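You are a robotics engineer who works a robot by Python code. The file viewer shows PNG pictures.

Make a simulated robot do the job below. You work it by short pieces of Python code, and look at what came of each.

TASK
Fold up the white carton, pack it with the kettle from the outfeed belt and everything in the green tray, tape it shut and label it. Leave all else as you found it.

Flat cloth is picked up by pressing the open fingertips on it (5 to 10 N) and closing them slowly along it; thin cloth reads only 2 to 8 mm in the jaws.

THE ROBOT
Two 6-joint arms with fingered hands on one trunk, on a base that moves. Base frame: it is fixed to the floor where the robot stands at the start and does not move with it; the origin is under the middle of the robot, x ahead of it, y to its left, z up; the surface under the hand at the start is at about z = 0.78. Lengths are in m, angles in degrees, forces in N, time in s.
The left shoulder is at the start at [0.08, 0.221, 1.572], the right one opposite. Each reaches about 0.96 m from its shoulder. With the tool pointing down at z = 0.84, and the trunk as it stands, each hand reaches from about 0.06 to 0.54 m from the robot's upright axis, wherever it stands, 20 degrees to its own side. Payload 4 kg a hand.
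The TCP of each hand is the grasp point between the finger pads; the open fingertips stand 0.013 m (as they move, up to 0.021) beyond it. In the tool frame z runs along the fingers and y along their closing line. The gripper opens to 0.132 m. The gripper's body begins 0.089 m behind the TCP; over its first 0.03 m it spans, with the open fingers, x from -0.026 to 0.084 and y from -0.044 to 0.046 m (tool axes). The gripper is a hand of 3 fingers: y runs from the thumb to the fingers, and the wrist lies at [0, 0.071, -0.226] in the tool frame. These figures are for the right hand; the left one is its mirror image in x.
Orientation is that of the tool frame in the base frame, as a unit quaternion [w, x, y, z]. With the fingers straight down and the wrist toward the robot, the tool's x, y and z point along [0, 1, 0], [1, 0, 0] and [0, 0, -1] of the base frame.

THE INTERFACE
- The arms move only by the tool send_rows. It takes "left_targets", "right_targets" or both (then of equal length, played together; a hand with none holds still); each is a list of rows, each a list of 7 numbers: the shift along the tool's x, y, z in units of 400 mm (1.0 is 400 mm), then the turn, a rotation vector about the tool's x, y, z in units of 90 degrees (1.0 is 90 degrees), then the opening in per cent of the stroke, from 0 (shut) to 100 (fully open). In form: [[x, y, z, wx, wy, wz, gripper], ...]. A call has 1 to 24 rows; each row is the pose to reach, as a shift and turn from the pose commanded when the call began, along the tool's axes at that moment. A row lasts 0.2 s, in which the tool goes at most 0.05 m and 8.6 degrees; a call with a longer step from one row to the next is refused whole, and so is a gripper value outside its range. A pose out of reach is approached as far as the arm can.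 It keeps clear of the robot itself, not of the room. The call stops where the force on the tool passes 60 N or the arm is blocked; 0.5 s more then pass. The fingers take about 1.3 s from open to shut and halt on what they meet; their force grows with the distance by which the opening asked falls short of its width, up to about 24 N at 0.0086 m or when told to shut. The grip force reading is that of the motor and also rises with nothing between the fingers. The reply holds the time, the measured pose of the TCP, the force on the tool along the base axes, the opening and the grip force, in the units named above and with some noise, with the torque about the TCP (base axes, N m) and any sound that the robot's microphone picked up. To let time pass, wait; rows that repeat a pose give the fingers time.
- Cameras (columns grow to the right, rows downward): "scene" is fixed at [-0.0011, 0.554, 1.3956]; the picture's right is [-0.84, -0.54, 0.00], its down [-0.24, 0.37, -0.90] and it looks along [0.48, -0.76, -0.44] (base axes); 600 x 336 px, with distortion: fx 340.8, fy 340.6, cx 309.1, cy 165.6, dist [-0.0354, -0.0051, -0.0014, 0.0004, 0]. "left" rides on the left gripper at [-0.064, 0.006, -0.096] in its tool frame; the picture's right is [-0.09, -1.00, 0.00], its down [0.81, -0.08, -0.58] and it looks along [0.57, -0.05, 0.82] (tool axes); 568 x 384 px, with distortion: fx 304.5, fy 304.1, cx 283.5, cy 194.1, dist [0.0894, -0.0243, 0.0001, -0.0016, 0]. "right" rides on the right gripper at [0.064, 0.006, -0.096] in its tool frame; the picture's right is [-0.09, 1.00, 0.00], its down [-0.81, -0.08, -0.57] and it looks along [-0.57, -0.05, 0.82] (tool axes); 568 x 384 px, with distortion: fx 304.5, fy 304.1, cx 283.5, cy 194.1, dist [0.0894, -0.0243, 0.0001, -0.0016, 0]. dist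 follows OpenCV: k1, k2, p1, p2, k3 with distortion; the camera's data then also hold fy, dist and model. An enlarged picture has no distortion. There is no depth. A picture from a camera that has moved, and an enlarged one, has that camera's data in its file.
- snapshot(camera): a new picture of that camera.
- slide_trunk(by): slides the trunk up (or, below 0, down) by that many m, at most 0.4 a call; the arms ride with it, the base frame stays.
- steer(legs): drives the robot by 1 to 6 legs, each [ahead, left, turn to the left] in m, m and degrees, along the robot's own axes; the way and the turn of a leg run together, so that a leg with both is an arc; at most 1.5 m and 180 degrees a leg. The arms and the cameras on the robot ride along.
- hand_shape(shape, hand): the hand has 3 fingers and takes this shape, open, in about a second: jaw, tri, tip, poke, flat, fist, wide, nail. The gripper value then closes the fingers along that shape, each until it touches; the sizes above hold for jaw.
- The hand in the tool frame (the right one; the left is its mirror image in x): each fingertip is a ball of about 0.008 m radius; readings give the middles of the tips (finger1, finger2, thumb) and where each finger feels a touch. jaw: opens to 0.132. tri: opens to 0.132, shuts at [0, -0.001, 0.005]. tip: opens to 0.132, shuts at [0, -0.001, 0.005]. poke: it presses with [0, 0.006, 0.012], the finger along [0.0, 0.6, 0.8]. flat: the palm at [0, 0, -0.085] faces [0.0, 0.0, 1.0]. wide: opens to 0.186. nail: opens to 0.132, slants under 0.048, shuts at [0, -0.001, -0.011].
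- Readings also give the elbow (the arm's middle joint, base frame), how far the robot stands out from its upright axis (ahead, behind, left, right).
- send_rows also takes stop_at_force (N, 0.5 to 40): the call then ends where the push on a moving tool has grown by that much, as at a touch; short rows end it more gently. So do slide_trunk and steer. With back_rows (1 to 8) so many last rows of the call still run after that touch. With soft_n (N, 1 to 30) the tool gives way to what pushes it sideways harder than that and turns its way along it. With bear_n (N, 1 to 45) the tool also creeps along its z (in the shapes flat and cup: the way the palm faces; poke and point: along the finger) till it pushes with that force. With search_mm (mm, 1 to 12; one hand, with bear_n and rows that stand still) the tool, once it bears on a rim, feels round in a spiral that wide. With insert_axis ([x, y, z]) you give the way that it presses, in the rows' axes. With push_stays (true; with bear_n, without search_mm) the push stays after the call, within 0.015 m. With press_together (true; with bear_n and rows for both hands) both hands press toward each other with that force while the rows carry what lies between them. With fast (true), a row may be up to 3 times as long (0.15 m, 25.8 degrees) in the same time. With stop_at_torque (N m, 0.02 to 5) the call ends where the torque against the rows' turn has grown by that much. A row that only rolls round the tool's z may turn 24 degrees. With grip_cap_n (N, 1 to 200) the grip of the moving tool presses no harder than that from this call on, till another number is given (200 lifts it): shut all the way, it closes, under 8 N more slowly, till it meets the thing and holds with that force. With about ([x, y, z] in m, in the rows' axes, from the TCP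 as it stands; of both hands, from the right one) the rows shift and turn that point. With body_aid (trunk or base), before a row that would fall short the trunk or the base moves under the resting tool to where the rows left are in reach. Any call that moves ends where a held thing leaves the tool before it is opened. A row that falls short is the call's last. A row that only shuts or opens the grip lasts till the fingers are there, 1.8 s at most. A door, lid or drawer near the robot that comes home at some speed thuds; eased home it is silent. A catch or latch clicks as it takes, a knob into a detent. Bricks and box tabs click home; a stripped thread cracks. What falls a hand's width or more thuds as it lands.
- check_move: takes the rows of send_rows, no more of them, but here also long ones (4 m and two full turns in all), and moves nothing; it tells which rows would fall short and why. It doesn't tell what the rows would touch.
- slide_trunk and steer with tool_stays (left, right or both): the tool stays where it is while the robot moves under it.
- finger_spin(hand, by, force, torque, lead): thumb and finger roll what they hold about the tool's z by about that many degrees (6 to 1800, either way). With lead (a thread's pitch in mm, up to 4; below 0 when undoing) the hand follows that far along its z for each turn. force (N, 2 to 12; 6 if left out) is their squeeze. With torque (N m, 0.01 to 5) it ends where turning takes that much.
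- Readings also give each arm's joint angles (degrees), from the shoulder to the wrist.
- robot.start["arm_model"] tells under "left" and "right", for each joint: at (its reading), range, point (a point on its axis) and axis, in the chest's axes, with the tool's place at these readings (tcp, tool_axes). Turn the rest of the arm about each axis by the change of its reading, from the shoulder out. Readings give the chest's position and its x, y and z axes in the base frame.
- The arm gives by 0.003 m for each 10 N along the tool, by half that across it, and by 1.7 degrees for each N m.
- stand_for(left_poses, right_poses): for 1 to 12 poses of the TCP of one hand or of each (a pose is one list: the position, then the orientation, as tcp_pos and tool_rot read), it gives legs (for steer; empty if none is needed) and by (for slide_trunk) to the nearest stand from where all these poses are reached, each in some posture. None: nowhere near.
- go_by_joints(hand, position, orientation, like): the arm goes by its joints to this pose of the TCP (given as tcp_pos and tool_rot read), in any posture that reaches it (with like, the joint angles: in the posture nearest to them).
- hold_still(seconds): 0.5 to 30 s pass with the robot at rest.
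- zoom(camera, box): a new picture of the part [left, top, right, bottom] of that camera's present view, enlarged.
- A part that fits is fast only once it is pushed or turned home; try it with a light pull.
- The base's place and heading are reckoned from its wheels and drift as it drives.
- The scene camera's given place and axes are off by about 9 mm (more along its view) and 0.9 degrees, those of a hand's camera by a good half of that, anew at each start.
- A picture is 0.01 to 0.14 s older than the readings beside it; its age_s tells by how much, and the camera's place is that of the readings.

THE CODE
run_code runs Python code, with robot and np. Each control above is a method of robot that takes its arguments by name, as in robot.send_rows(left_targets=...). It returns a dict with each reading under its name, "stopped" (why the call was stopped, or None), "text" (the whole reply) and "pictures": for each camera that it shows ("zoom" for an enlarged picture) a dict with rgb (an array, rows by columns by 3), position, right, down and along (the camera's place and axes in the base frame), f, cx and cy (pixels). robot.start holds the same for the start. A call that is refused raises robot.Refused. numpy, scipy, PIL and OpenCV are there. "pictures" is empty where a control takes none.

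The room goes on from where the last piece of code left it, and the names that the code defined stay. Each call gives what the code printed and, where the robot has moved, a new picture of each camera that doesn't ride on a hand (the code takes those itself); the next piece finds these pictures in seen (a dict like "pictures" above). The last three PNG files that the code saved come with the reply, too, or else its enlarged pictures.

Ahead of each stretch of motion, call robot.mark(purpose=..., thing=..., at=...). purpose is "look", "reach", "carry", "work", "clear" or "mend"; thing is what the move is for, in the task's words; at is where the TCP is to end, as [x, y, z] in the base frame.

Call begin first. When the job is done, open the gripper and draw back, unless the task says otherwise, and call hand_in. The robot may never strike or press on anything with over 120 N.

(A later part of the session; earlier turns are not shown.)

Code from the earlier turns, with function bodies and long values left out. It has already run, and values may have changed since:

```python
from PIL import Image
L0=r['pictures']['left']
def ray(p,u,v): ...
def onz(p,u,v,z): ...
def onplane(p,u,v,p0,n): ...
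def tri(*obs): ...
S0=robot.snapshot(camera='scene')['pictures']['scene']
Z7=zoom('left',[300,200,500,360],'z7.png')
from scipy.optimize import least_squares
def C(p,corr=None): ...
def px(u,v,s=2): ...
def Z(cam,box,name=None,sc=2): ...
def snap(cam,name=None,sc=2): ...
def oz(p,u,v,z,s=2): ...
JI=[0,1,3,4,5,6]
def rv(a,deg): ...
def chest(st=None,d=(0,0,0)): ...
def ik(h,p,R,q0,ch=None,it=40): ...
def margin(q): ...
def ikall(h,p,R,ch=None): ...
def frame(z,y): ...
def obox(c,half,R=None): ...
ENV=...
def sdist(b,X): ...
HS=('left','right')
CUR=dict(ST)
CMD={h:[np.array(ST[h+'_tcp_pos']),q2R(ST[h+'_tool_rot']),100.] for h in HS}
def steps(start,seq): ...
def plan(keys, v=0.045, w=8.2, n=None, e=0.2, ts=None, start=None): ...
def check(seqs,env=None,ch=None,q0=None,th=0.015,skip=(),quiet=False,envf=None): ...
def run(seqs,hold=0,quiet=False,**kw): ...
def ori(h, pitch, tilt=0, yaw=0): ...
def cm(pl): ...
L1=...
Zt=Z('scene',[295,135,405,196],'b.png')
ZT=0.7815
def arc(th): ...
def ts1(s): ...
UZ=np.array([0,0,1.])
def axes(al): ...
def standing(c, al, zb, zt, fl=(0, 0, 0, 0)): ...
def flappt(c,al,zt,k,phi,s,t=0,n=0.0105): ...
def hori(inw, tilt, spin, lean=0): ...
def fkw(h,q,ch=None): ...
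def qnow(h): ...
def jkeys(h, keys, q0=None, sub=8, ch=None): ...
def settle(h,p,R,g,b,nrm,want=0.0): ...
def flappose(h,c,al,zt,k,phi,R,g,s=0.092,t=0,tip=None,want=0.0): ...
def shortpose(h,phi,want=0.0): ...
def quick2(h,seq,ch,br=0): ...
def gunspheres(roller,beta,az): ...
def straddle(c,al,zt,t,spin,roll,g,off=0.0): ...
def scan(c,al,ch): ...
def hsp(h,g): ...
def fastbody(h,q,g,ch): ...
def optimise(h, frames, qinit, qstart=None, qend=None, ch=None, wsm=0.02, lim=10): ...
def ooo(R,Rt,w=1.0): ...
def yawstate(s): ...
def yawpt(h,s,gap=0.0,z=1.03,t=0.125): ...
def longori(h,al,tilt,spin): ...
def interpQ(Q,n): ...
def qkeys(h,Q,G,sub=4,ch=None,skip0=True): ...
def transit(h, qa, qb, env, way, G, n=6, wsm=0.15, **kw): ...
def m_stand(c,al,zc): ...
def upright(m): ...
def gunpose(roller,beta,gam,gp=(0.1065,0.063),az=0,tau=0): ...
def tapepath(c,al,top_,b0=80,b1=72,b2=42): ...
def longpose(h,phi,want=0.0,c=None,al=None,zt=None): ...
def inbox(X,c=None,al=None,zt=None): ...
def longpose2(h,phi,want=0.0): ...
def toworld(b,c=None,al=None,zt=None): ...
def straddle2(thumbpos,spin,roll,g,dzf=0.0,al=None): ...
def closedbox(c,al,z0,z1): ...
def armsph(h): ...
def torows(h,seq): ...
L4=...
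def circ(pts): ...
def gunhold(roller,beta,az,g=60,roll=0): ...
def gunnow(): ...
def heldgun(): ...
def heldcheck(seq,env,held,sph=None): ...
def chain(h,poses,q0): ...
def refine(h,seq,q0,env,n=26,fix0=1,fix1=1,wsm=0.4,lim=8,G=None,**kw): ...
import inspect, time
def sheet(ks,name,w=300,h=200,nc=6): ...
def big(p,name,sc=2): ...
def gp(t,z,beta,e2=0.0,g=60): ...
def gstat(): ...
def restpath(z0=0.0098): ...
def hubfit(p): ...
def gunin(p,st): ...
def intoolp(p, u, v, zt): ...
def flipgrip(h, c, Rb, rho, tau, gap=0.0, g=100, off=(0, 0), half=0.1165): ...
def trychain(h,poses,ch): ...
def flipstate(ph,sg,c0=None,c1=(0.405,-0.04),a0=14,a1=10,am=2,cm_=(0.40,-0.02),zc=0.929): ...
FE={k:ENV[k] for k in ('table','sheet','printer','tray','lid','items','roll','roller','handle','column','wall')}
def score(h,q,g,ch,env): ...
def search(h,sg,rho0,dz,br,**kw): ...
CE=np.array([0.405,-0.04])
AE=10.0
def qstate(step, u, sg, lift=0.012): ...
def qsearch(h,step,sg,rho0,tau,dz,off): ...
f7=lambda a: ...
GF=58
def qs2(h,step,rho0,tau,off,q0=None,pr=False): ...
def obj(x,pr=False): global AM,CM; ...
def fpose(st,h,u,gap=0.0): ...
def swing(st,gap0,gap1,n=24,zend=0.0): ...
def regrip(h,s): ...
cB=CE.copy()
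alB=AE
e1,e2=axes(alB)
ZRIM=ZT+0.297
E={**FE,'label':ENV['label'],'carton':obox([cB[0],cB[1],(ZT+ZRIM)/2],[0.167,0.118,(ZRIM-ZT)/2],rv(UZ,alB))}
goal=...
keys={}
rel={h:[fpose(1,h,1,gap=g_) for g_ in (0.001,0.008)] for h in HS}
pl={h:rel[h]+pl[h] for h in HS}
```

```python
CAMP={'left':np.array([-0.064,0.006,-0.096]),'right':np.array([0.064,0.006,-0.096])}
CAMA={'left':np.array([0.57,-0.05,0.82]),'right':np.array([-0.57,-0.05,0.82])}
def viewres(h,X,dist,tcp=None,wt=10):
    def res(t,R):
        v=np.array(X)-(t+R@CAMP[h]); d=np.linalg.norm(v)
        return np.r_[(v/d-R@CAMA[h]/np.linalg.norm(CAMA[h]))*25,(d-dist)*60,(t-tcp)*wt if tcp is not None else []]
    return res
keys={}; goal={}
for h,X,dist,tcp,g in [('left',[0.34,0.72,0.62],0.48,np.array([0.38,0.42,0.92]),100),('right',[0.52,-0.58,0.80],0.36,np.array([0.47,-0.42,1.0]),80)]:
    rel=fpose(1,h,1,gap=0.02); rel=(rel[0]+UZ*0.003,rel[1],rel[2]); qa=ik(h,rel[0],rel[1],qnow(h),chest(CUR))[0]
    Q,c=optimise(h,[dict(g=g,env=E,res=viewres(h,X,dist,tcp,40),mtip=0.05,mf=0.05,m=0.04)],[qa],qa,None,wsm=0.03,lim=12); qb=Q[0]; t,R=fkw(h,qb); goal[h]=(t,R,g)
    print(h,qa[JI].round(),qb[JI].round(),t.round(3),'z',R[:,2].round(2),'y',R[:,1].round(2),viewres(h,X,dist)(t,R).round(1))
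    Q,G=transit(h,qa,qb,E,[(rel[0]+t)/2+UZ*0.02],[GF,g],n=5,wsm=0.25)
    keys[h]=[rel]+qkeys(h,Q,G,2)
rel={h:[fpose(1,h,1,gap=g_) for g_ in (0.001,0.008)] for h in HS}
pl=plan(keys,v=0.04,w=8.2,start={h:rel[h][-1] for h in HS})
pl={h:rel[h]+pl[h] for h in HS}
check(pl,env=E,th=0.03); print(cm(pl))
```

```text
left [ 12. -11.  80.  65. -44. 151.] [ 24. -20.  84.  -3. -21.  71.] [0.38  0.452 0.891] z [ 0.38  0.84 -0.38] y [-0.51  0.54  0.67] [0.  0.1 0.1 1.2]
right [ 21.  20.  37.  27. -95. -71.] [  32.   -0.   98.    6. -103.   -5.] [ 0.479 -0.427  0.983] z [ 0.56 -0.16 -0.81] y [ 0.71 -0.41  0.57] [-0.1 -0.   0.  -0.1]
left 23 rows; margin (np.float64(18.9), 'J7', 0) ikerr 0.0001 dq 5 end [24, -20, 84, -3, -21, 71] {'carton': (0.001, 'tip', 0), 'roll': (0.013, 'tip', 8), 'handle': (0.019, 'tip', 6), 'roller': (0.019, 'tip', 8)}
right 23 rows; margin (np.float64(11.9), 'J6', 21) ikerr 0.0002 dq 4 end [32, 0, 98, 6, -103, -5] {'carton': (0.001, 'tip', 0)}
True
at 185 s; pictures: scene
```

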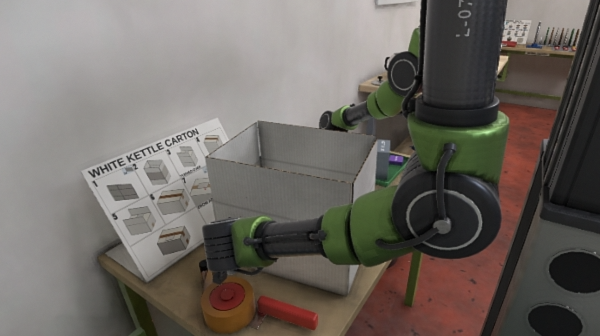

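```python
h='left'; X=[0.34,0.72,0.62]; g=100
r0=fpose(1,h,1,gap=0.02); r0=(r0[0]+UZ*0.006,r0[1],r0[2]); qa=ik(h,r0[0],r0[1],qnow(h),chest(CUR))[0]
vr=viewres(h,X,0.47,np.array([0.42,0.48,0.92]),40)
Q,c=optimise(h,[dict(g=g,env=E,res=lambda t,R:np.r_[vr(t,R)*np.r_[0.6,0.6,0.6,1,1,1,1],(R[2,2]+1)*8],mtip=0.05,mf=0.05,m=0.04)],[qa],qa,None,wsm=0.03,lim=12); qb=Q[0]; t,R=fkw(h,qb); goal[h]=(t,R,g)
print(qb[JI].round(),t.round(3),'z',R[:,2].round(2),'y',R[:,1].round(2),viewres(h,X,0.47)(t,R).round(1))
v=R.T@(np.array(X)-t)-CAMP[h]; print('px',283+304*(v@[-0.09,-1,0])/(v@CAMA[h]),194+304*(v@[0.81,-0.08,-0.58])/(v@CAMA[h]))
Q,G=transit(h,qa,qb,E,[(r0[0]+t)/2+UZ*0.04],[GF,g],n=6,wsm=0.25,mtip=0.035,mf=0.03); keys[h]=[r0]+qkeys(h,Q,G,2)
pl=plan(keys,v=0.04,w=8.2,start={h:rel[h][-1] for h in HS}); pl={h:rel[h]+pl[h] for h in HS}
check(pl,env=E,th=0.03)
if cm(pl):
    robot.mark(purpose='reach',thing='kettle on the outfeed belt (left hand) and the green tray (right hand)',at=[float(x) for x in goal['left'][0]])
    r=run(pl); KL1=snap('left','a.png'); TR1=snap('right','b.png'); SC1=Z('scene',[190,105,410,310],'c.png')
```

```text
[ 37.  -1.  84.   8. -86.  27.] [0.426 0.495 0.897] z [ 0.32  0.47 -0.82] y [0.29 0.78 0.56] [0.7 0.5 0.1 0.8]
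px 275.18373211270153 183.6755389417074
left 24 rows; margin (np.float64(18.9), 'J7', 0) ikerr 0.0001 dq 8 end [37, -1, 84, 8, -86, 27] {'carton': (0.001, 'tip', 0)}
right 24 rows; margin (np.float64(11.9), 'J6', 22) ikerr 0.0001 dq 4 end [32, 0, 98, 6, -103, -5] {'carton': (0.001, 'tip', 0)}
  >> stops so far: 1, the hardest at 62 N
t 190.2
l tcp [0.426  0.4965 0.8966] err [ 0.2  1.6 -0.8] 0.8 deg F [0.0, 0.8, -0.1] T [-0.02, 0.04, -0.01] w 0.1314 gf 0.0 q [38, -1, 85, 9, -85, 26]
r tcp [ 0.4798 -0.4271  0.9835] err [ 0.7 -0.   0.3] 0.1 deg F [0.1, 0.3, 0.3] T [0.03, -0.01, 0.02] w 0.1054 gf 0.1 q [32, -1, 99, 7, -103, -5]
at 190 s; pictures: scene, a.png, b.png, c.png
```

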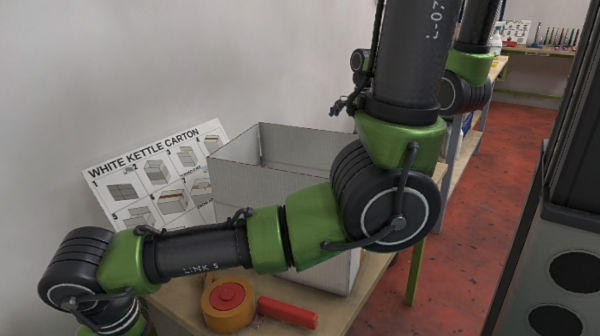

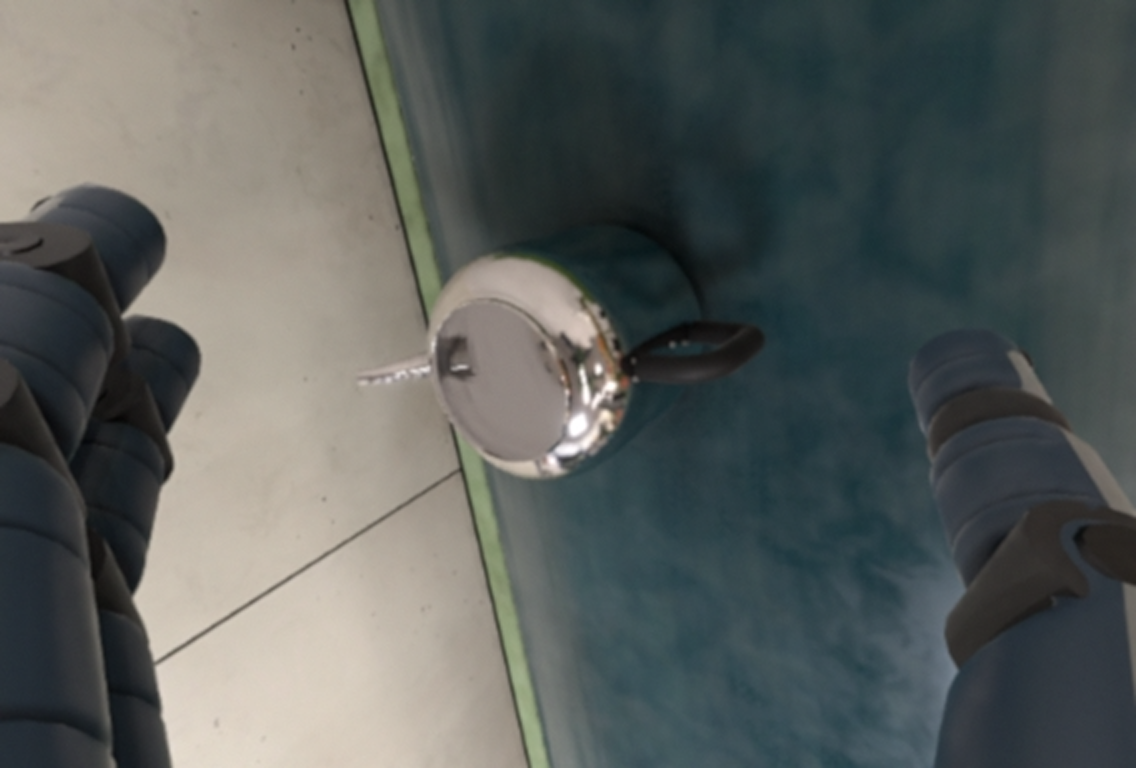

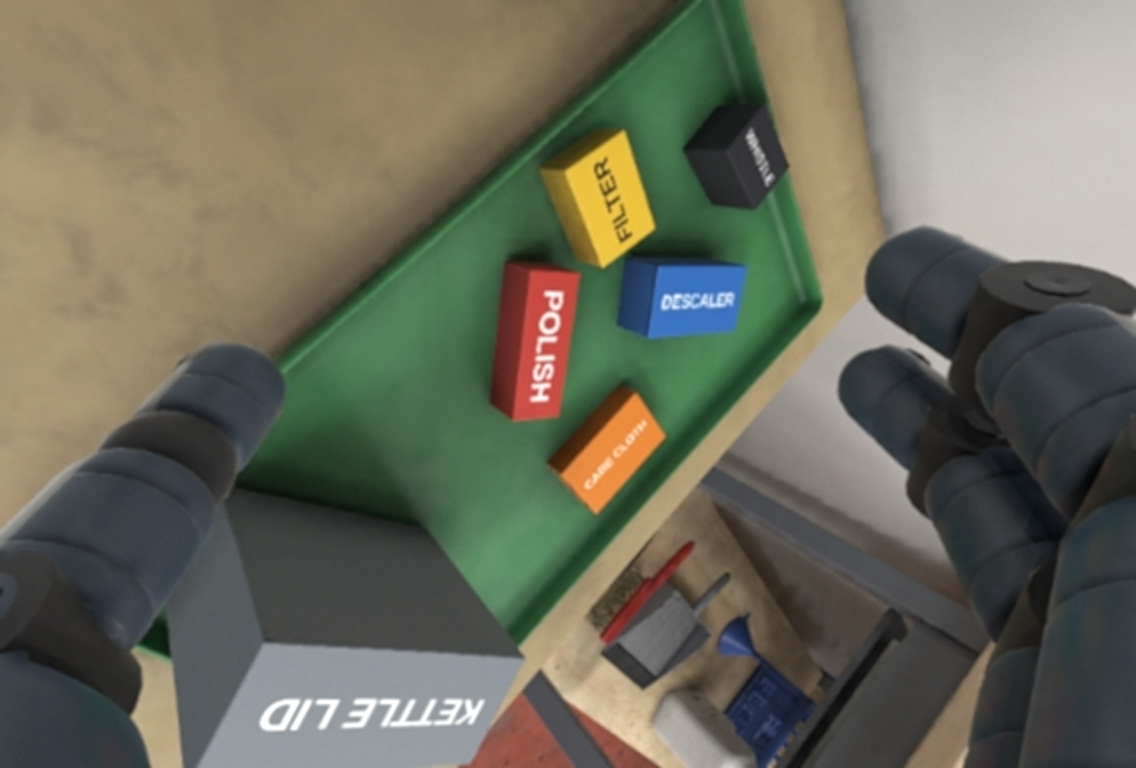

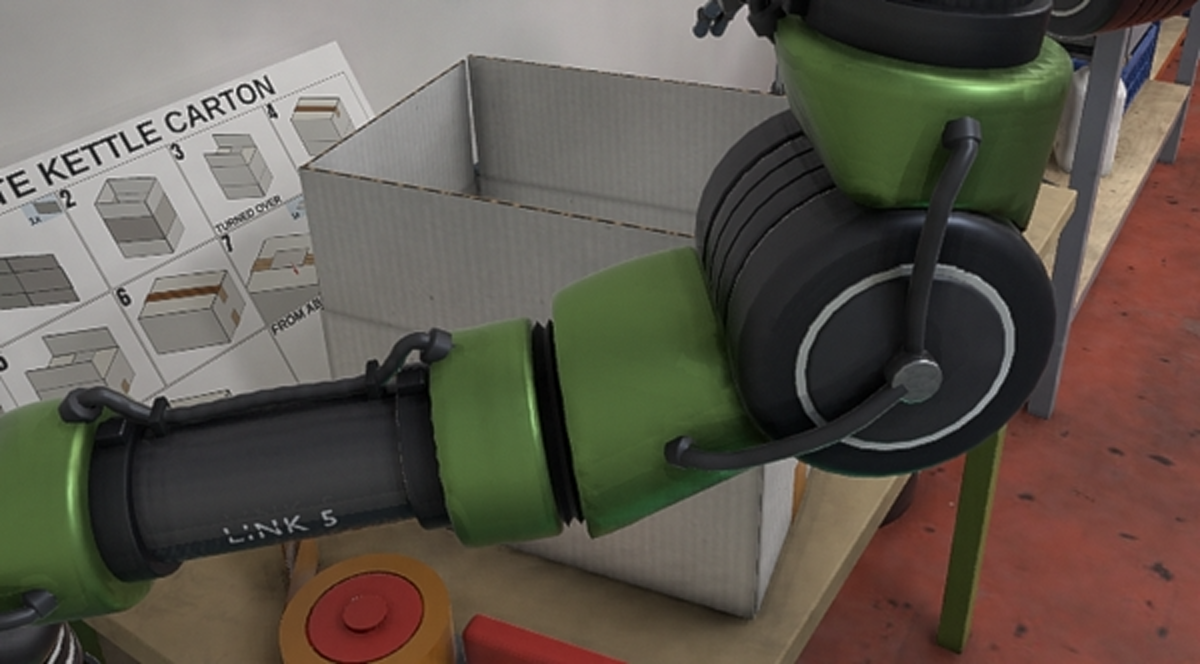

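```python
KZ1=Z('left',[170,100,390,250],'a.png'); TZ1=Z('right',[230,40,410,162],'b.png'); SZ=Z('scene',[335,235,385,305],'c.png')
TZ2=Z('right',[230,120,390,265])
```

```text
at 190 s; pictures: a.png, b.png, c.png
```

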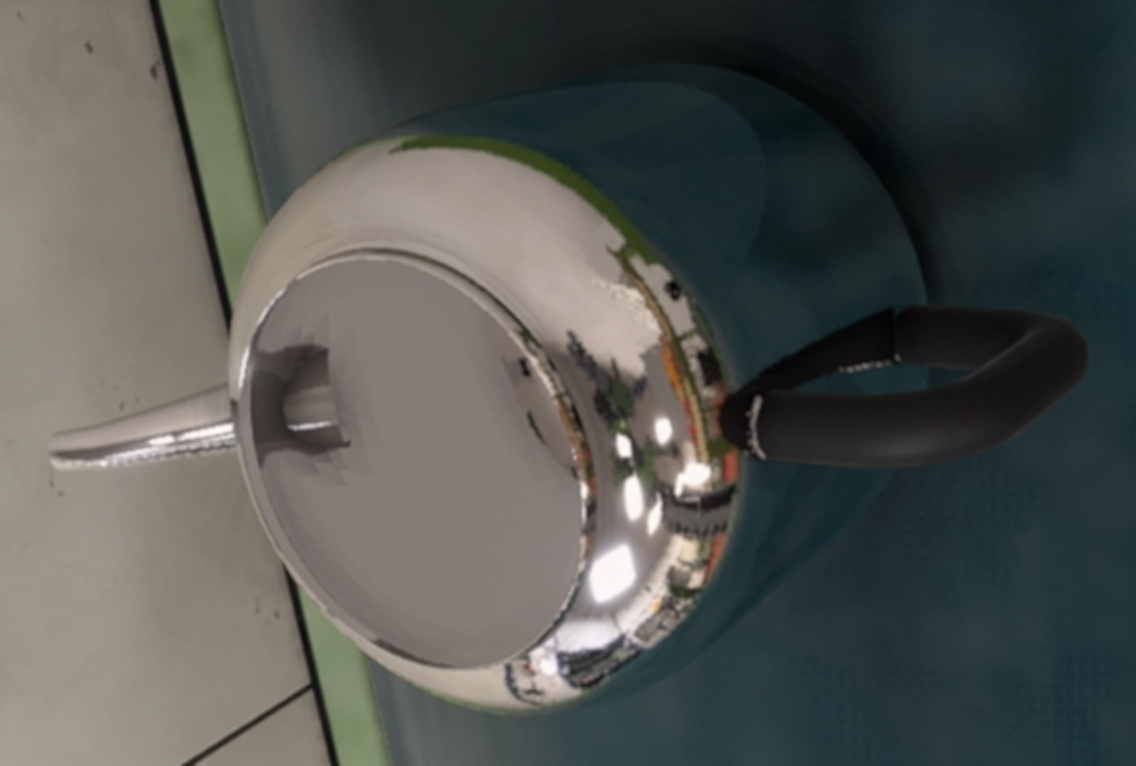

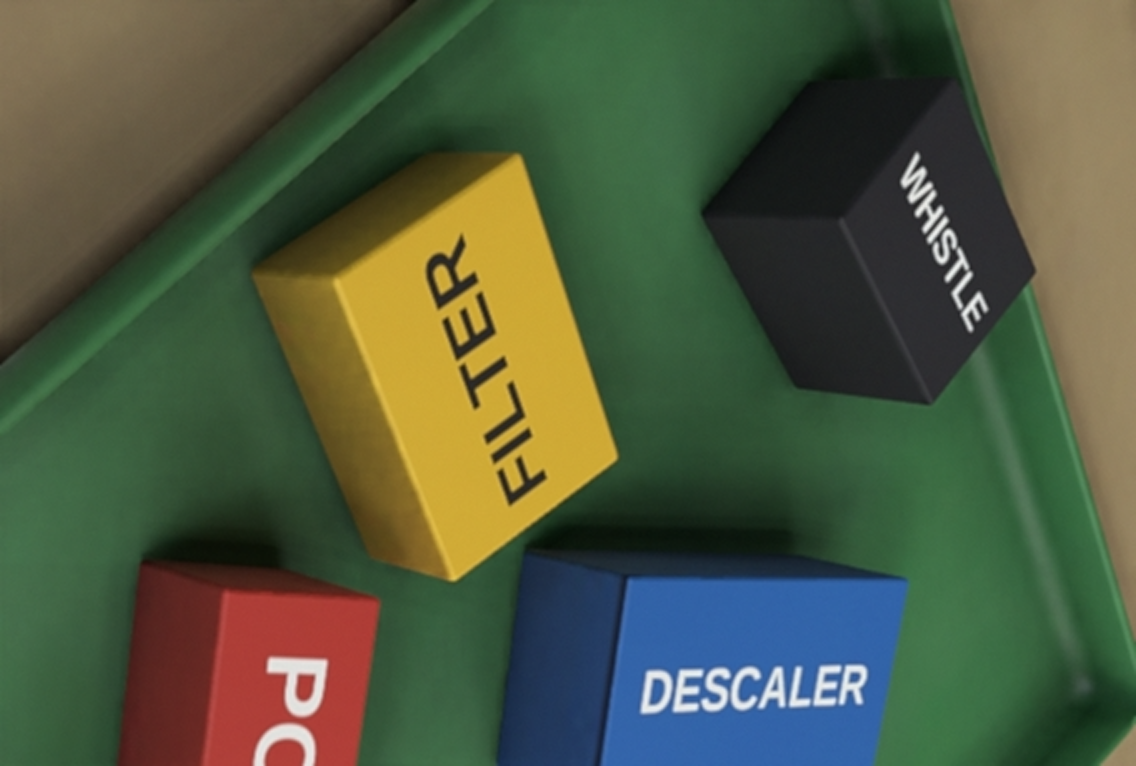

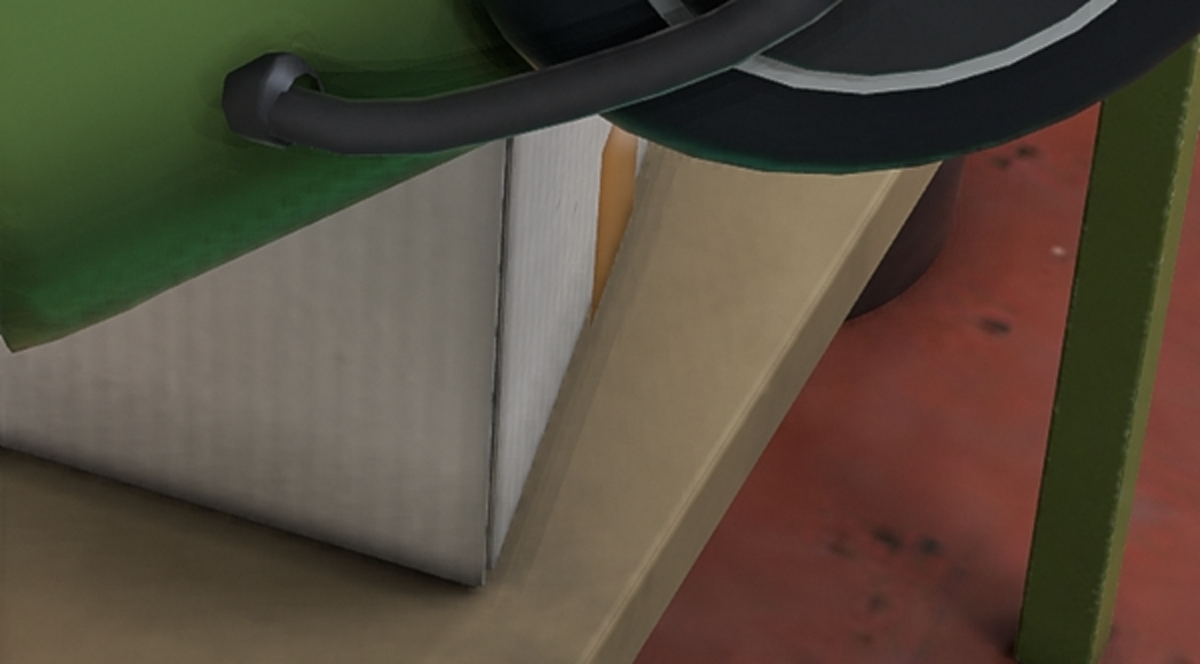

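```python
for nm,(u,v) in [('leg top',(602,150)),('leg bottom',(592,320))]:
    print(nm,inbox(onplane(C(SZ),*px(u,v),toworld([0,0.024,0]),e2),zt=ZT)[0].round(4))
print('spout',tri((C(Z7),*px(478,690)),(C(KZ1),*px(52,450))))
print('h upper',tri((C(Z7),*px(610,362)),(C(KZ1),*px(760,425))))
print('h lower',tri((C(Z7),*px(556,212)),(C(KZ1),*px(897,335))))
def circfit(obs,x0):
    def f(x): return np.concatenate([[np.linalg.norm(oz(p,u,v,x[2])[:2]-x[:2])-x[3] for u,v in pts] for p,pts in obs])
    s=least_squares(f,x0); return s.x.round(4),np.abs(s.fun).max().round(4)
print('top',circfit([(Z7,[(455,545),(695,505),(590,457),(565,603),(500,478),(660,572),(480,585),(665,468)]),(KZ1,[(365,250),(240,420),(300,590),(460,667),(560,620),(590,500),(540,350),(450,275),(270,305)])],[0.34,0.72,0.68,0.05]))
print('bottom',circfit([(Z7,[(343,275),(370,228),(420,194),(500,178),(545,180)]),(KZ1,[(680,63),(780,86),(835,125),(885,190),(927,290)])],[0.34,0.72,0.53,0.08]))
big(Zt,'a.png'); big(TZ2,'b.png'); TZ3=Z('right',[60,220,290,384],'c.png')
```

```text
leg top [-0.1684  0.024   0.0592]
leg bottom [-0.1689  0.024   0.0012]
spout (array([0.3715, 0.8005, 0.7245]), [0.0006, 0.0006])
h upper (array([0.3657, 0.5959, 0.6988]), [0.0016, 0.0016])
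h lower (array([0.3605, 0.6009, 0.6086]), [0.0005, 0.0005])
top (array([0.364 , 0.6762, 0.7235, 0.0516]), np.float64(0.0025))
bottom (array([0.3678, 0.6737, 0.583 , 0.0704]), np.float64(0.0013))
at 190 s; pictures: a.png, b.png, c.png
```

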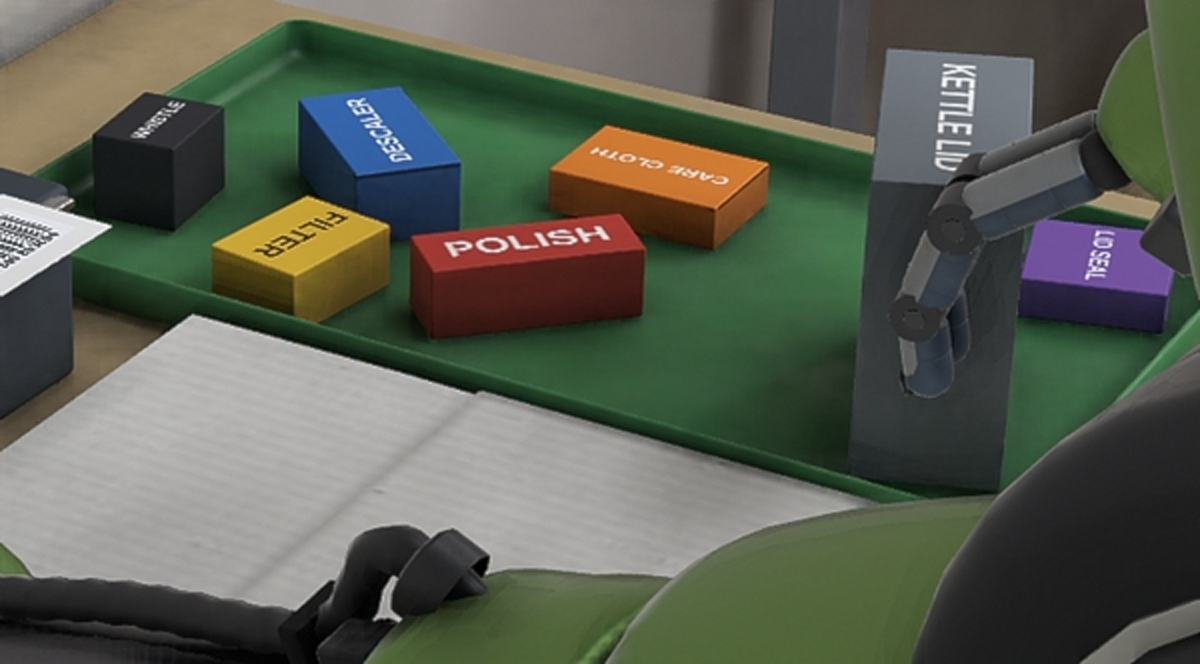

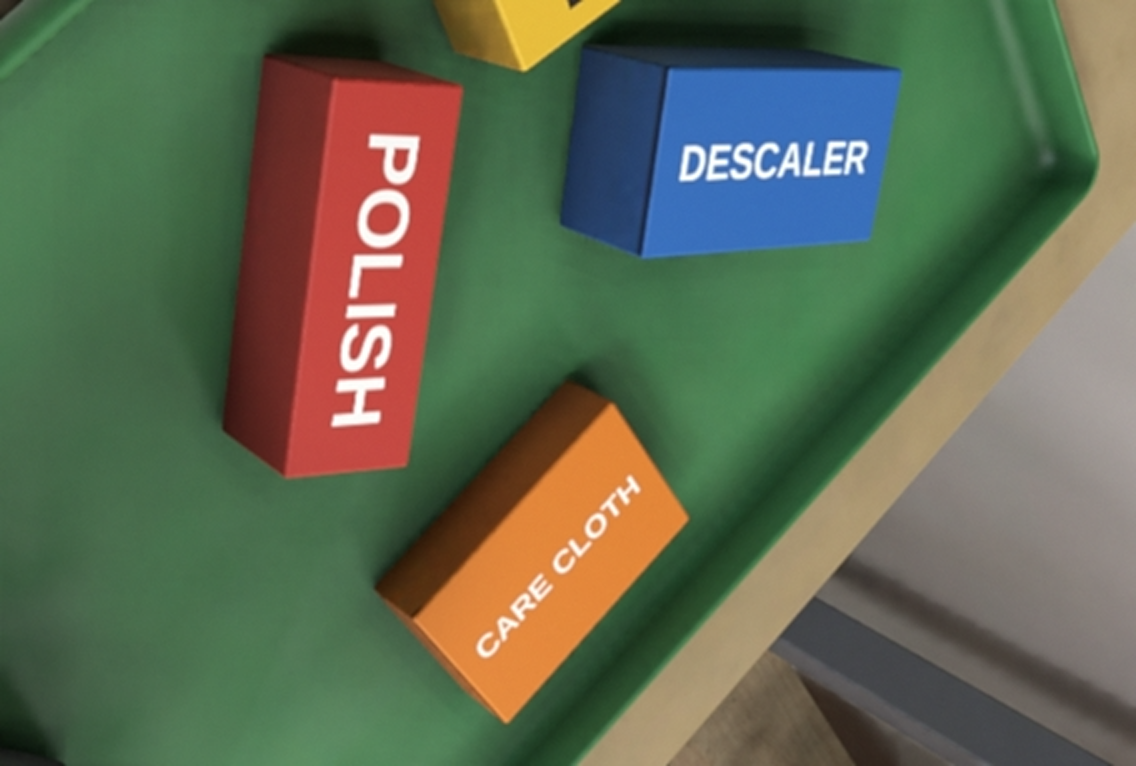

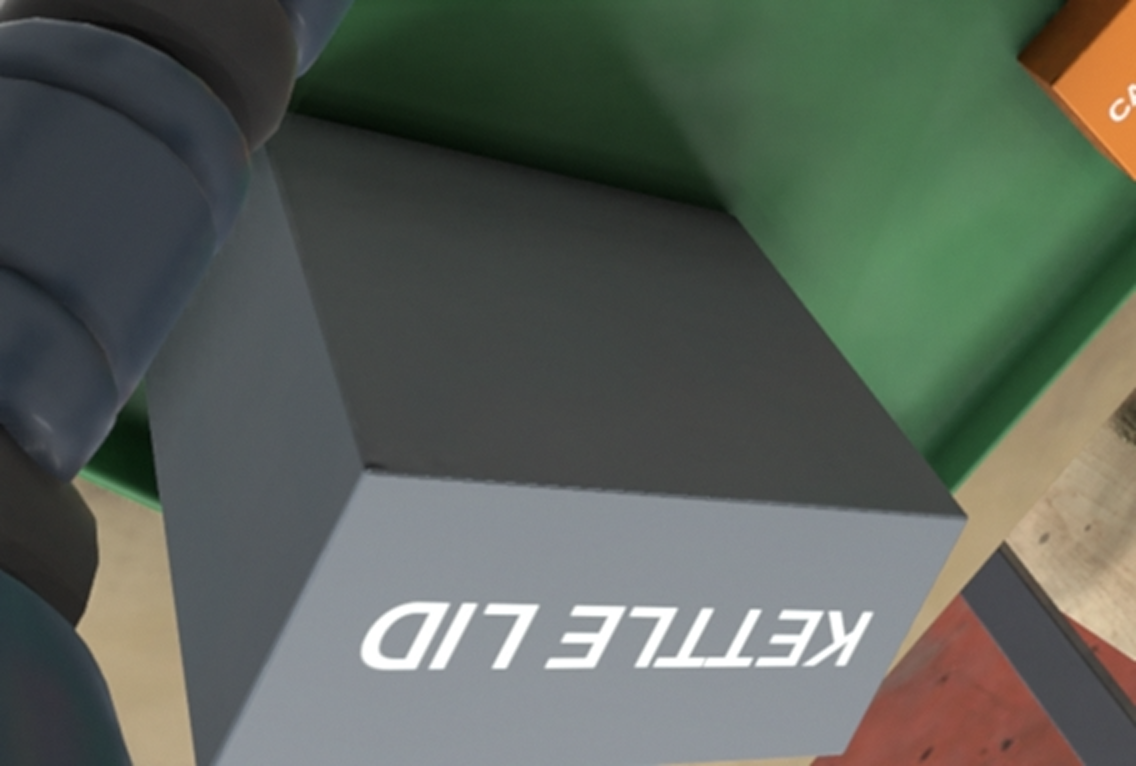

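```python
ZF=0.787
def cub(x,z0=None):
    z0=ZF if z0 is None else z0; a,b=axes(x[2]); c=np.array([x[0],x[1],0])
    B=np.array([c+a*i*x[3]/2+b*j*x[4]/2 for i,j in ((1,1),(1,-1),(-1,-1),(-1,1))]); return B+UZ*(z0+x[5]),B+UZ*z0
def cubfit(obs,x0=None,z0=None,free=True,wp=None):
    if x0 is None:
        p,T,_=obs[0]; P=np.array([oz(p,u,v,ZF+0.03) for u,v in T]); c=P.mean(0); d1=P[1]-P[0]; d2=P[2]-P[1]
        if np.linalg.norm(d1)<np.linalg.norm(d2): d1,d2=d2,d1
        x0=[c[0],c[1],np.degrees(np.arctan2(d1[1],d1[0])),np.linalg.norm(d1),np.linalg.norm(d2),0.03]
    def f(x):
        T,B=cub(x[:6],z0); out=[]
        for k,(p,t,b) in enumerate(obs):
            q=C(p); sh=np.r_[x[6:8],0] if (p['cam']=='scene' and len(obs)>1) else np.zeros(3)
            for pts,X in ((t,T),(b,B)):
                for u,v in pts:
                    d=ray(q,*px(u,v)); d=d[1] if isinstance(d,tuple) else d; W=X+sh-q['position']; e=W-np.outer(W@d,d)/(d@d); out+=list(e[np.linalg.norm(e,axis=1).argmin()])
        return np.r_[out,x[6:8]*0.1]*1000
    s=least_squares(f,np.r_[x0,0,0],x_scale=[.01,.01,10,.01,.01,.01,.01,.01]); return s.x,np.abs(s.fun).max()
OB={'WHISTLE':[(TZ1,[(953,77),(1036,270),(933,403),(843,217)],[(812,82),(703,213),(797,385)]),(Zt,[(146,93),(224,104),(174,148),(92,135)],[(95,217),(174,229),(224,182)])],
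'FILTER':[(TZ1,[(522,153),(619,458),(454,581),(337,279)],[(427,154),(252,270),(372,555)]),(Zt,[(309,196),(388,224),(294,274),(212,246)],[(213,292),(388,277)])],
'DESCALER':[(TZ2,[(668,68),(901,70),(869,239),(641,256)],[(586,45),(561,223),(805,50)]),(Zt,[(299,98),(401,87),(460,166),(357,177)],[(300,165),(459,229)])],
'POLISH':[(TZ2,[(334,79),(462,86),(406,466),(286,476)],[(265,56),(223,428),(385,62)]),(Zt,[(411,236),(621,213),(645,249),(431,275)],[(413,300),(432,338),(642,315)])],
'CARE CLOTH':[(TZ2,[(613,403),(689,518),(507,722),(413,617)],[(569,381),(376,588)]),(Zt,[(606,125),(768,163),(715,210),(550,170)],[(550,207),(713,249),(766,203)])]}
IT={}
for z0 in (0.784,0.787,0.790):
  for k,o in OB.items():
    x,e=cubfit(o,z0=z0); print(z0,k,x.round(4),round(e,1))
    if z0==ZF: IT[k]=x[:6]
x,e=cubfit([(TZ3,[(365,467),(966,517),(844,753)],[(735,214)]),(Zt,[(888,49),(1033,58),(872,181)],[(848,478),(998,490)])],[0.368,-0.539,110,0.10,0.045,0.105]); print(x.round(4),e); IT['KETTLE LID']=x[:6]
for nm,(u,v) in [('h out',(1088,355)),('h mid',(1000,440)),('h top',(880,430))]:
    n_=axes(-3)[0]; X=onplane(C(KZ1),*px(u,v),np.array([0.363,0.6,0]),n_); print(nm,X.round(4))
for nm,(u,v) in [('h a',(600,152)),('h b',(666,270)),('h c',(640,335))]:
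    X=onplane(C(Z7),*px(u,v),np.array([0.363,0.6,0]),n_); print(nm,X.round(4))
```

```text
0.784 WHISTLE [  0.6888  -0.5543 -84.5286   0.0451   0.034    0.0341   0.0038  -0.0056] 1.0
0.784 FILTER [   0.6008   -0.511  -100.5143    0.0551    0.0394    0.0224    0.0061   -0.009 ] 1.8
0.784 DESCALER [  0.6151  -0.5981 -43.867    0.0748   0.0416   0.0288   0.0043  -0.0053] 1.2
0.784 POLISH [   0.5219   -0.5407 -136.5204    0.0801    0.0296    0.0269    0.0048   -0.0051] 1.2
0.784 CARE CLOTH [  0.5169  -0.6465 178.5915   0.0699   0.0481   0.0166   0.0052  -0.0045] 0.5
0.787 WHISTLE [  0.6864  -0.5523 -84.5537   0.0446   0.0338   0.0338   0.0029  -0.0023] 1.0
0.787 FILTER [   0.5993   -0.5094 -100.535     0.0546    0.0391    0.0222    0.0047   -0.0054] 1.7
0.787 DESCALER [  0.6135  -0.5956 -43.8471   0.0741   0.0413   0.0285   0.003   -0.0023] 1.2
0.787 POLISH [   0.5212   -0.5388 -136.531     0.0794    0.0293    0.0267    0.003    -0.0017] 1.2
0.787 CARE CLOTH [  0.5163  -0.6435 178.5931   0.0694   0.0478   0.0164   0.0033  -0.0016] 0.4
0.79 WHISTLE [  0.6839  -0.5502 -84.5793   0.0442   0.0335   0.0336   0.002    0.0009] 1.1
0.79 FILTER [   0.5978   -0.5078 -100.5559    0.0541    0.0388    0.022     0.0033   -0.0019] 1.6
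0.79 DESCALER [  0.6118  -0.593  -43.8269   0.0734   0.0409   0.0283   0.0017   0.0007] 1.2
0.79 POLISH [   0.5205   -0.5369 -136.5418    0.0788    0.0291    0.0265    0.0011    0.0017] 1.2
0.79 CARE CLOTH [  0.5157  -0.6405 178.5948   0.0689   0.0474   0.0163   0.0014   0.0012] 0.4
[  0.3667  -0.5407 108.8887   0.1103   0.0492   0.1095   0.0031  -0.0006] 0.6087116477992149
h out [0.36   0.5432 0.637 ]
h mid [0.36   0.5423 0.6994]
h top [0.3614 0.5692 0.695 ]
h a [0.3604 0.5512 0.6223]
h b [0.3602 0.5466 0.6954]
h c [0.3618 0.5778 0.7011]
at 190 s; pictures: none, as the robot has not moved
```

```python
for k,o in OB.items(): IT[k]=cubfit(o,z0=0.784)[0][:6]
ZF=0.784
IT['KETTLE LID']=cubfit([(TZ3,[(365,467),(966,517),(844,753)],[(735,214)]),(Zt,[(888,49),(1033,58),(872,181)],[(848,478),(998,490)])],[0.368,-0.539,110,0.10,0.045,0.105])[0][:6]; print(IT['KETTLE LID'])
big(S0,'a.png'); big(L1,'b.png')
KC=np.array([0.365,0.675])
import PIL.ImageDraw as ID
im=Image.new('RGB',(900,900),'white'); d=ID.Draw(im)
for p_,pts,col in [(KZ1,[(232,350),(245,280),(275,222),(320,172),(370,138),(420,117),(500,97),(580,80),(650,64),(330,620),(380,668),(440,700),(520,714),(590,706),(650,683),(720,634),(800,562),(880,485)],'red'),(Z7,[(340,300),(352,370),(366,430),(378,495),(400,540),(435,572),(700,370),(722,425),(731,465),(722,510),(700,540),(680,320)],'blue')]:
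    for u,v in pts:
        zs=np.linspace(0.57,0.74,40); rs=[np.linalg.norm(oz(p_,u,v,z)[:2]-KC) for z in zs]; d.line([(r_*5000,(0.74-z)*5000) for r_,z in zip(rs,zs)],fill=col)
for r_ in np.arange(0,0.13,0.01): d.line([(r_*5000,0),(r_*5000,900)],fill=(200,200,200)); d.text((r_*5000+2,2),'%.2f'%r_,fill='black')
for z in np.arange(0.57,0.74,0.01): d.line([(0,(0.74-z)*5000),(900,(0.74-z)*5000)],fill=(200,200,200)); d.text((2,(0.74-z)*5000),'%.2f'%z,fill='black')
im.save('c.png')
```

```text
[  0.3656  -0.543  108.9288   0.1113   0.0496   0.1103]
at 190 s; pictures: a.png, b.png, c.png
```

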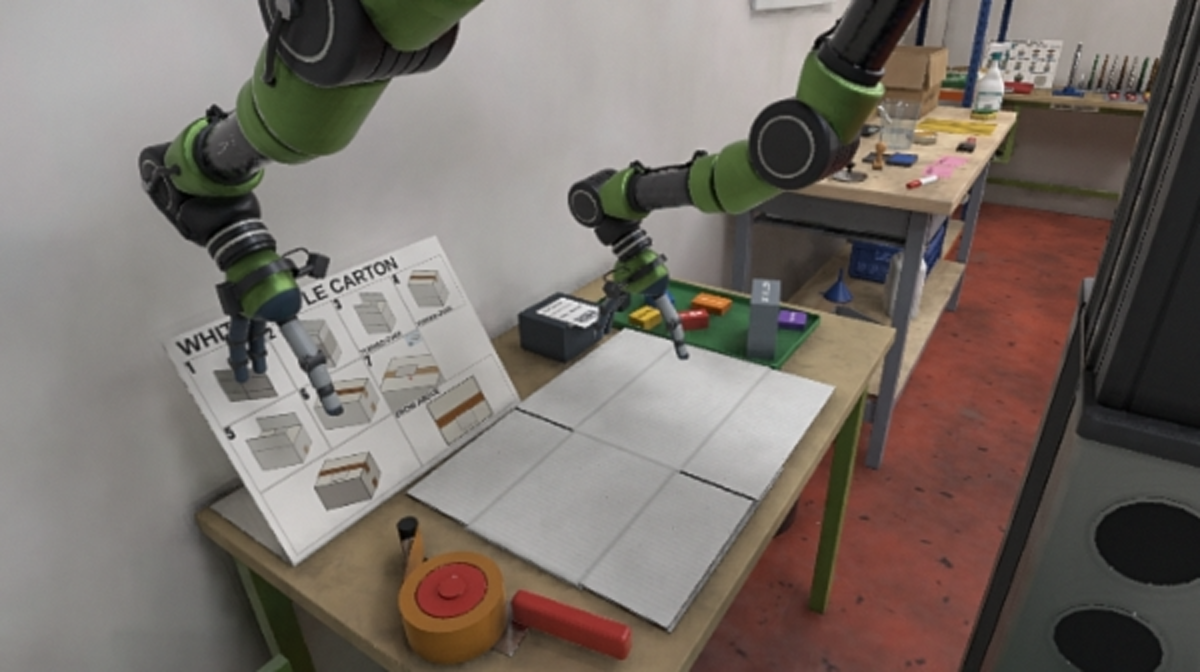

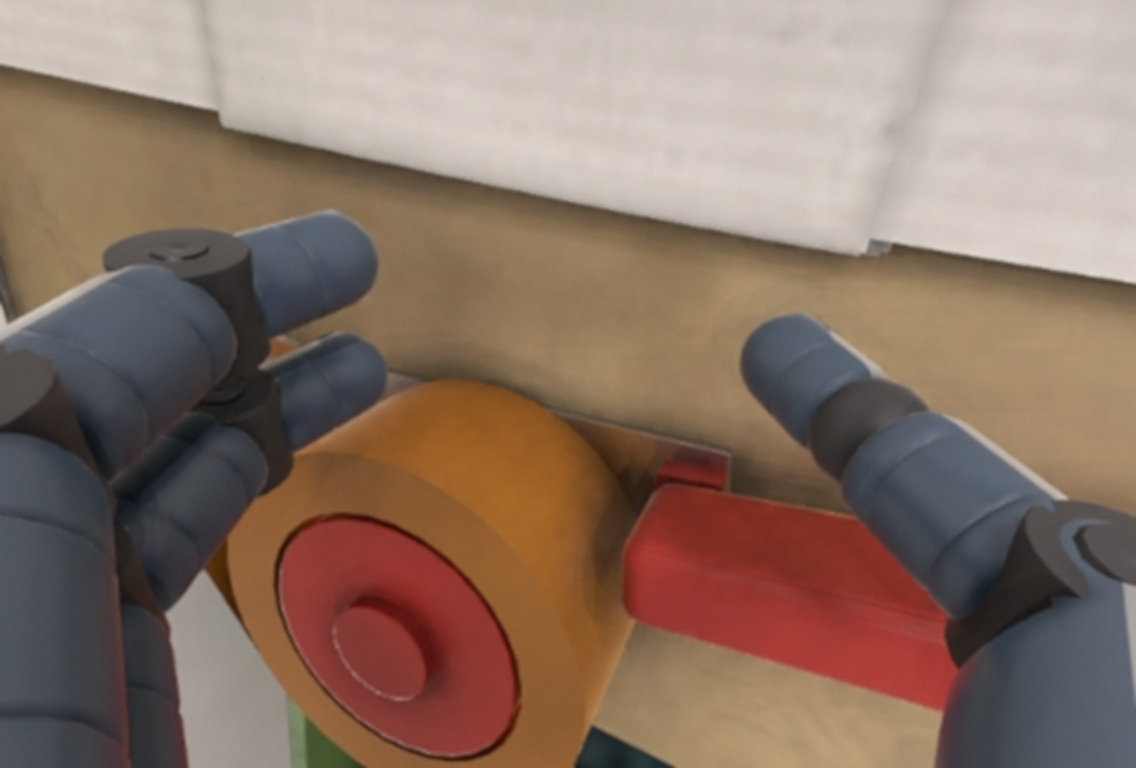

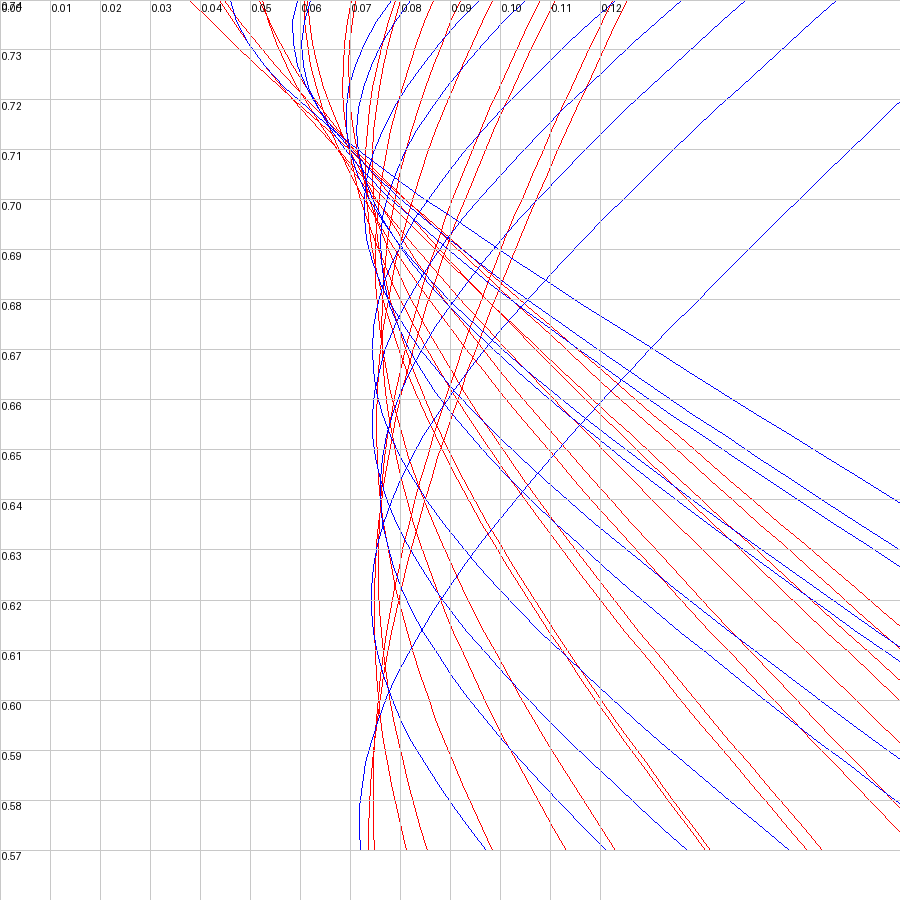

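```python
for nm,(u,v),z in [('FL',(302,167),ZRIM),('FR',(469,55),ZRIM),('bNL',(755,617),ZT)]: print(nm,inbox(oz(SC1,u,v,z+0.001),zt=ZT)[0].round(4))
print('leg',oz(S0,818,612,0.0))
ZFL=ZT+0.007
def cartonwalls(c=None,al=None):
    c=cB if c is None else c; al=alB if al is None else al; a,b=axes(al); R=rv(UZ,al); zc=(ZT+ZRIM)/2; hz=(ZRIM-ZT)/2; c3=np.r_[c,zc]
    return {'wF':obox(c3+a*0.1645,[0.002,0.117,hz],R),'wN':obox(c3-a*0.1645,[0.002,0.117,hz],R),'wL':obox(c3+b*0.115,[0.166,0.002,hz],R),'wR':obox(c3-b*0.115,[0.166,0.002,hz],R)}
def gori(yaw,psi,roll=0):
    y=axes(yaw)[0]; R=rv(y,psi)@frame([0,0,-1],y); return R@rv([1,0,0],roll)
def evalp(h,p,R,g,ch,env,seed=None):
    if seed is not None: q,e=ik(h,p,R,seed,ch,25)
    if seed is None or e>1e-3 or q[5]>0:
        s=ikall(h,p,R,ch)
        if not s: return None
        q=s[0]
    q=(q+180)%360-180; t,R_,A,r,n=fastbody(h,q,g,ch); return q,min(margin(q),q[3]-18,abs(q[5])-8),min((sdist(b,A)-r).min() for b in env.values())
W=cartonwalls(); t0=time.time()
for dz in (0,-0.12):
    ch=chest(CUR,(0,0,dz)); print('dz',dz)
    for t in (0.125,0.06,-0.06,-0.125):
        row_=[]
        for y in (0.075,0.0,-0.075):
            best=(-1,); p=toworld([t,y,0.018],zt=ZFL); seed=None
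            for yaw in range(0,360,15):
                for psi in (-30,-15,0,15,30):
                    R=gori(yaw+alB,psi); X,r,n=hsp('right',42)
                    if min((sdist(b,p+X@R.T)-r).min() for b in W.values())<max(best[0],-0.005): continue
                    o=evalp('right',p,R,42,ch,W,seed)
                    if o: seed=o[0]
                    if o and o[1]>4 and o[2]>best[0]: best=(round(float(o[2]),3),yaw,psi,round(o[1]))
            row_.append(best)
        print(t,row_)
print(time.time()-t0)
```

```text
FL [0.1625 0.1169 0.298 ]
FR [ 0.1639 -0.1176  0.298 ]
bNL [-0.1658  0.1167  0.001 ]
leg [ 0.2114 -0.6995  0.    ]
dz 0
0.125 [(-0.004, 300, 30, 14), (0.007, 120, -15, 27), (-0.024, 210, 30, 8)]
0.06 [(0.001, 225, -15, 28), (-0.002, 315, 0, 9), (0.011, 30, -15, 4)]
-0.06 [(0.002, 15, 30, 15), (0.017, 45, 30, 8), (0.008, 345, -30, 12)]
-0.125 [(-0.017, 45, 30, 10), (-0.019, 75, 30, 11), (-0.027, 330, -30, 8)]
dz -0.12
0.125 [(-0.035, 135, -30, 42), (-0.032, 270, 30, 50), (-0.034, 210, 30, 5)]
0.06 [(-0.031, 150, -30, 33), (-0.031, 255, 15, 53), (-0.03, 120, 30, 20)]
-0.06 [(-0.032, 345, 30, 6), (-0.032, 120, 0, 22), (-0.032, 150, 30, 27)]
-0.125 [(-0.04, 240, -30, 35), (-0.029, 285, -15, 14), (-0.031, 120, 30, 7)]
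3.700120449066162
at 190 s; pictures: none, as the robot has not moved
```

```python
def floormap(h,d,W,g=42,z=0.018,ts=(0.125,0.07,-0.07,-0.125),ys=(0.07,0.0,-0.07)):
    ch=chest(CUR,d); print('shift',d); X,r,n=hsp(h,g); env={**W,'column':obox(ENV['column'][0]+np.r_[d[:2],0],ENV['column'][1]+0.01)}
    for t in ts:
        row_=[]
        for y in ys:
            best=(-1,); p=toworld([t,y,z],zt=ZFL); seed=None
            for yaw in range(0,360,15):
                for psi in (-30,-20,-10,0,10,20,30):
                    R=gori(yaw+alB,psi)
                    if min((sdist(b,p+X@R.T)-r).min() for b in W.values())<max(best[0],-0.005): continue
                    o=evalp(h,p,R,g,ch,env,seed)
                    if o: seed=o[0]
                    if o and o[1]>4 and o[2]>best[0]: best=(round(float(o[2]),3),yaw,psi,round(o[1]))
            row_.append(best)
        print(t,row_)
for d in [(0.1,-0.05,0),(0.17,-0.08,0),(0.24,-0.08,0),(0.2,0.0,0),(0.2,-0.16,0)]: floormap('right',np.array(d),W)
```

```text
shift [ 0.1  -0.05  0.  ]
0.125 [(-0.003, 135, -20, 37), (0.008, 120, -10, 37), (0.0, 60, -30, 23)]
0.07 [(-0.005, 345, 20, 26), (-0.001, 135, 0, 44), (0.011, 30, -20, 13)]
-0.07 [(0.001, 45, 30, 11), (0.011, 75, 30, 9), (-0.011, 345, -30, 8)]
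-0.125 [(-0.011, 45, 30, 10), (-0.012, 75, 30, 6), (-0.032, 330, -30, 12)]
shift [ 0.17 -0.08  0.  ]
0.125 [(-0.006, 135, -20, 40), (0.002, 105, -10, 32), (-0.005, 60, -30, 18)]
0.07 [(-0.009, 150, -10, 39), (-0.005, 120, 0, 30), (0.001, 150, 30, 26)]
-0.07 [(-0.012, 45, 30, 13), (-0.011, 330, -30, 21), (-0.023, 15, -30, 6)]
-0.125 [(-0.015, 45, 20, 13), (-0.014, 330, -30, 22), (-0.032, 135, 30, 11)]
shift [ 0.24 -0.08  0.  ]
0.125 [(-0.019, 120, -30, 28), (-0.01, 90, -10, 19), (-0.007, 45, -30, 10)]
0.07 [(-0.019, 150, -10, 28), (-0.006, 60, 0, 9), (-0.005, 135, 30, 22)]
-0.07 [(-0.018, 45, 20, 15), (-0.014, 90, 30, 6), (-0.029, 165, 20, 10)]
-0.125 [(-0.019, 60, 30, 13), (-0.023, 90, 30, 6), (-0.032, 120, 30, 5)]
shift [0.2 0.  0. ]
0.125 [(-0.011, 135, -20, 46), (-0.004, 105, -10, 32), (-0.005, 45, -30, 12)]
0.07 [(-0.01, 150, -10, 40), (-0.007, 150, 10, 40), (0.0, 135, 30, 27)]
-0.07 [(-0.013, 45, 20, 10), (-0.011, 330, -30, 16), (-0.022, 45, -10, 9)]
-0.125 [(-0.016, 45, 20, 13), (-0.016, 90, 30, 4), (-0.03, 135, 30, 11)]
shift [ 0.2  -0.16  0.  ]
0.125 [(0.001, 135, -20, 21), (0.005, 105, -10, 18), (-0.002, 60, -20, 16)]
0.07 [(-0.004, 150, -10, 29), (0.002, 120, 0, 26), (0.008, 165, 30, 11)]
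-0.07 [(0.001, 45, 30, 10), (0.0, 75, 30, 12), (-0.014, 15, -30, 12)]
-0.125 [(-0.01, 45, 20, 20), (-0.009, 330, -30, 18), (-0.022, 135, 30, 12)]
at 190 s; pictures: none, as the robot has not moved
```

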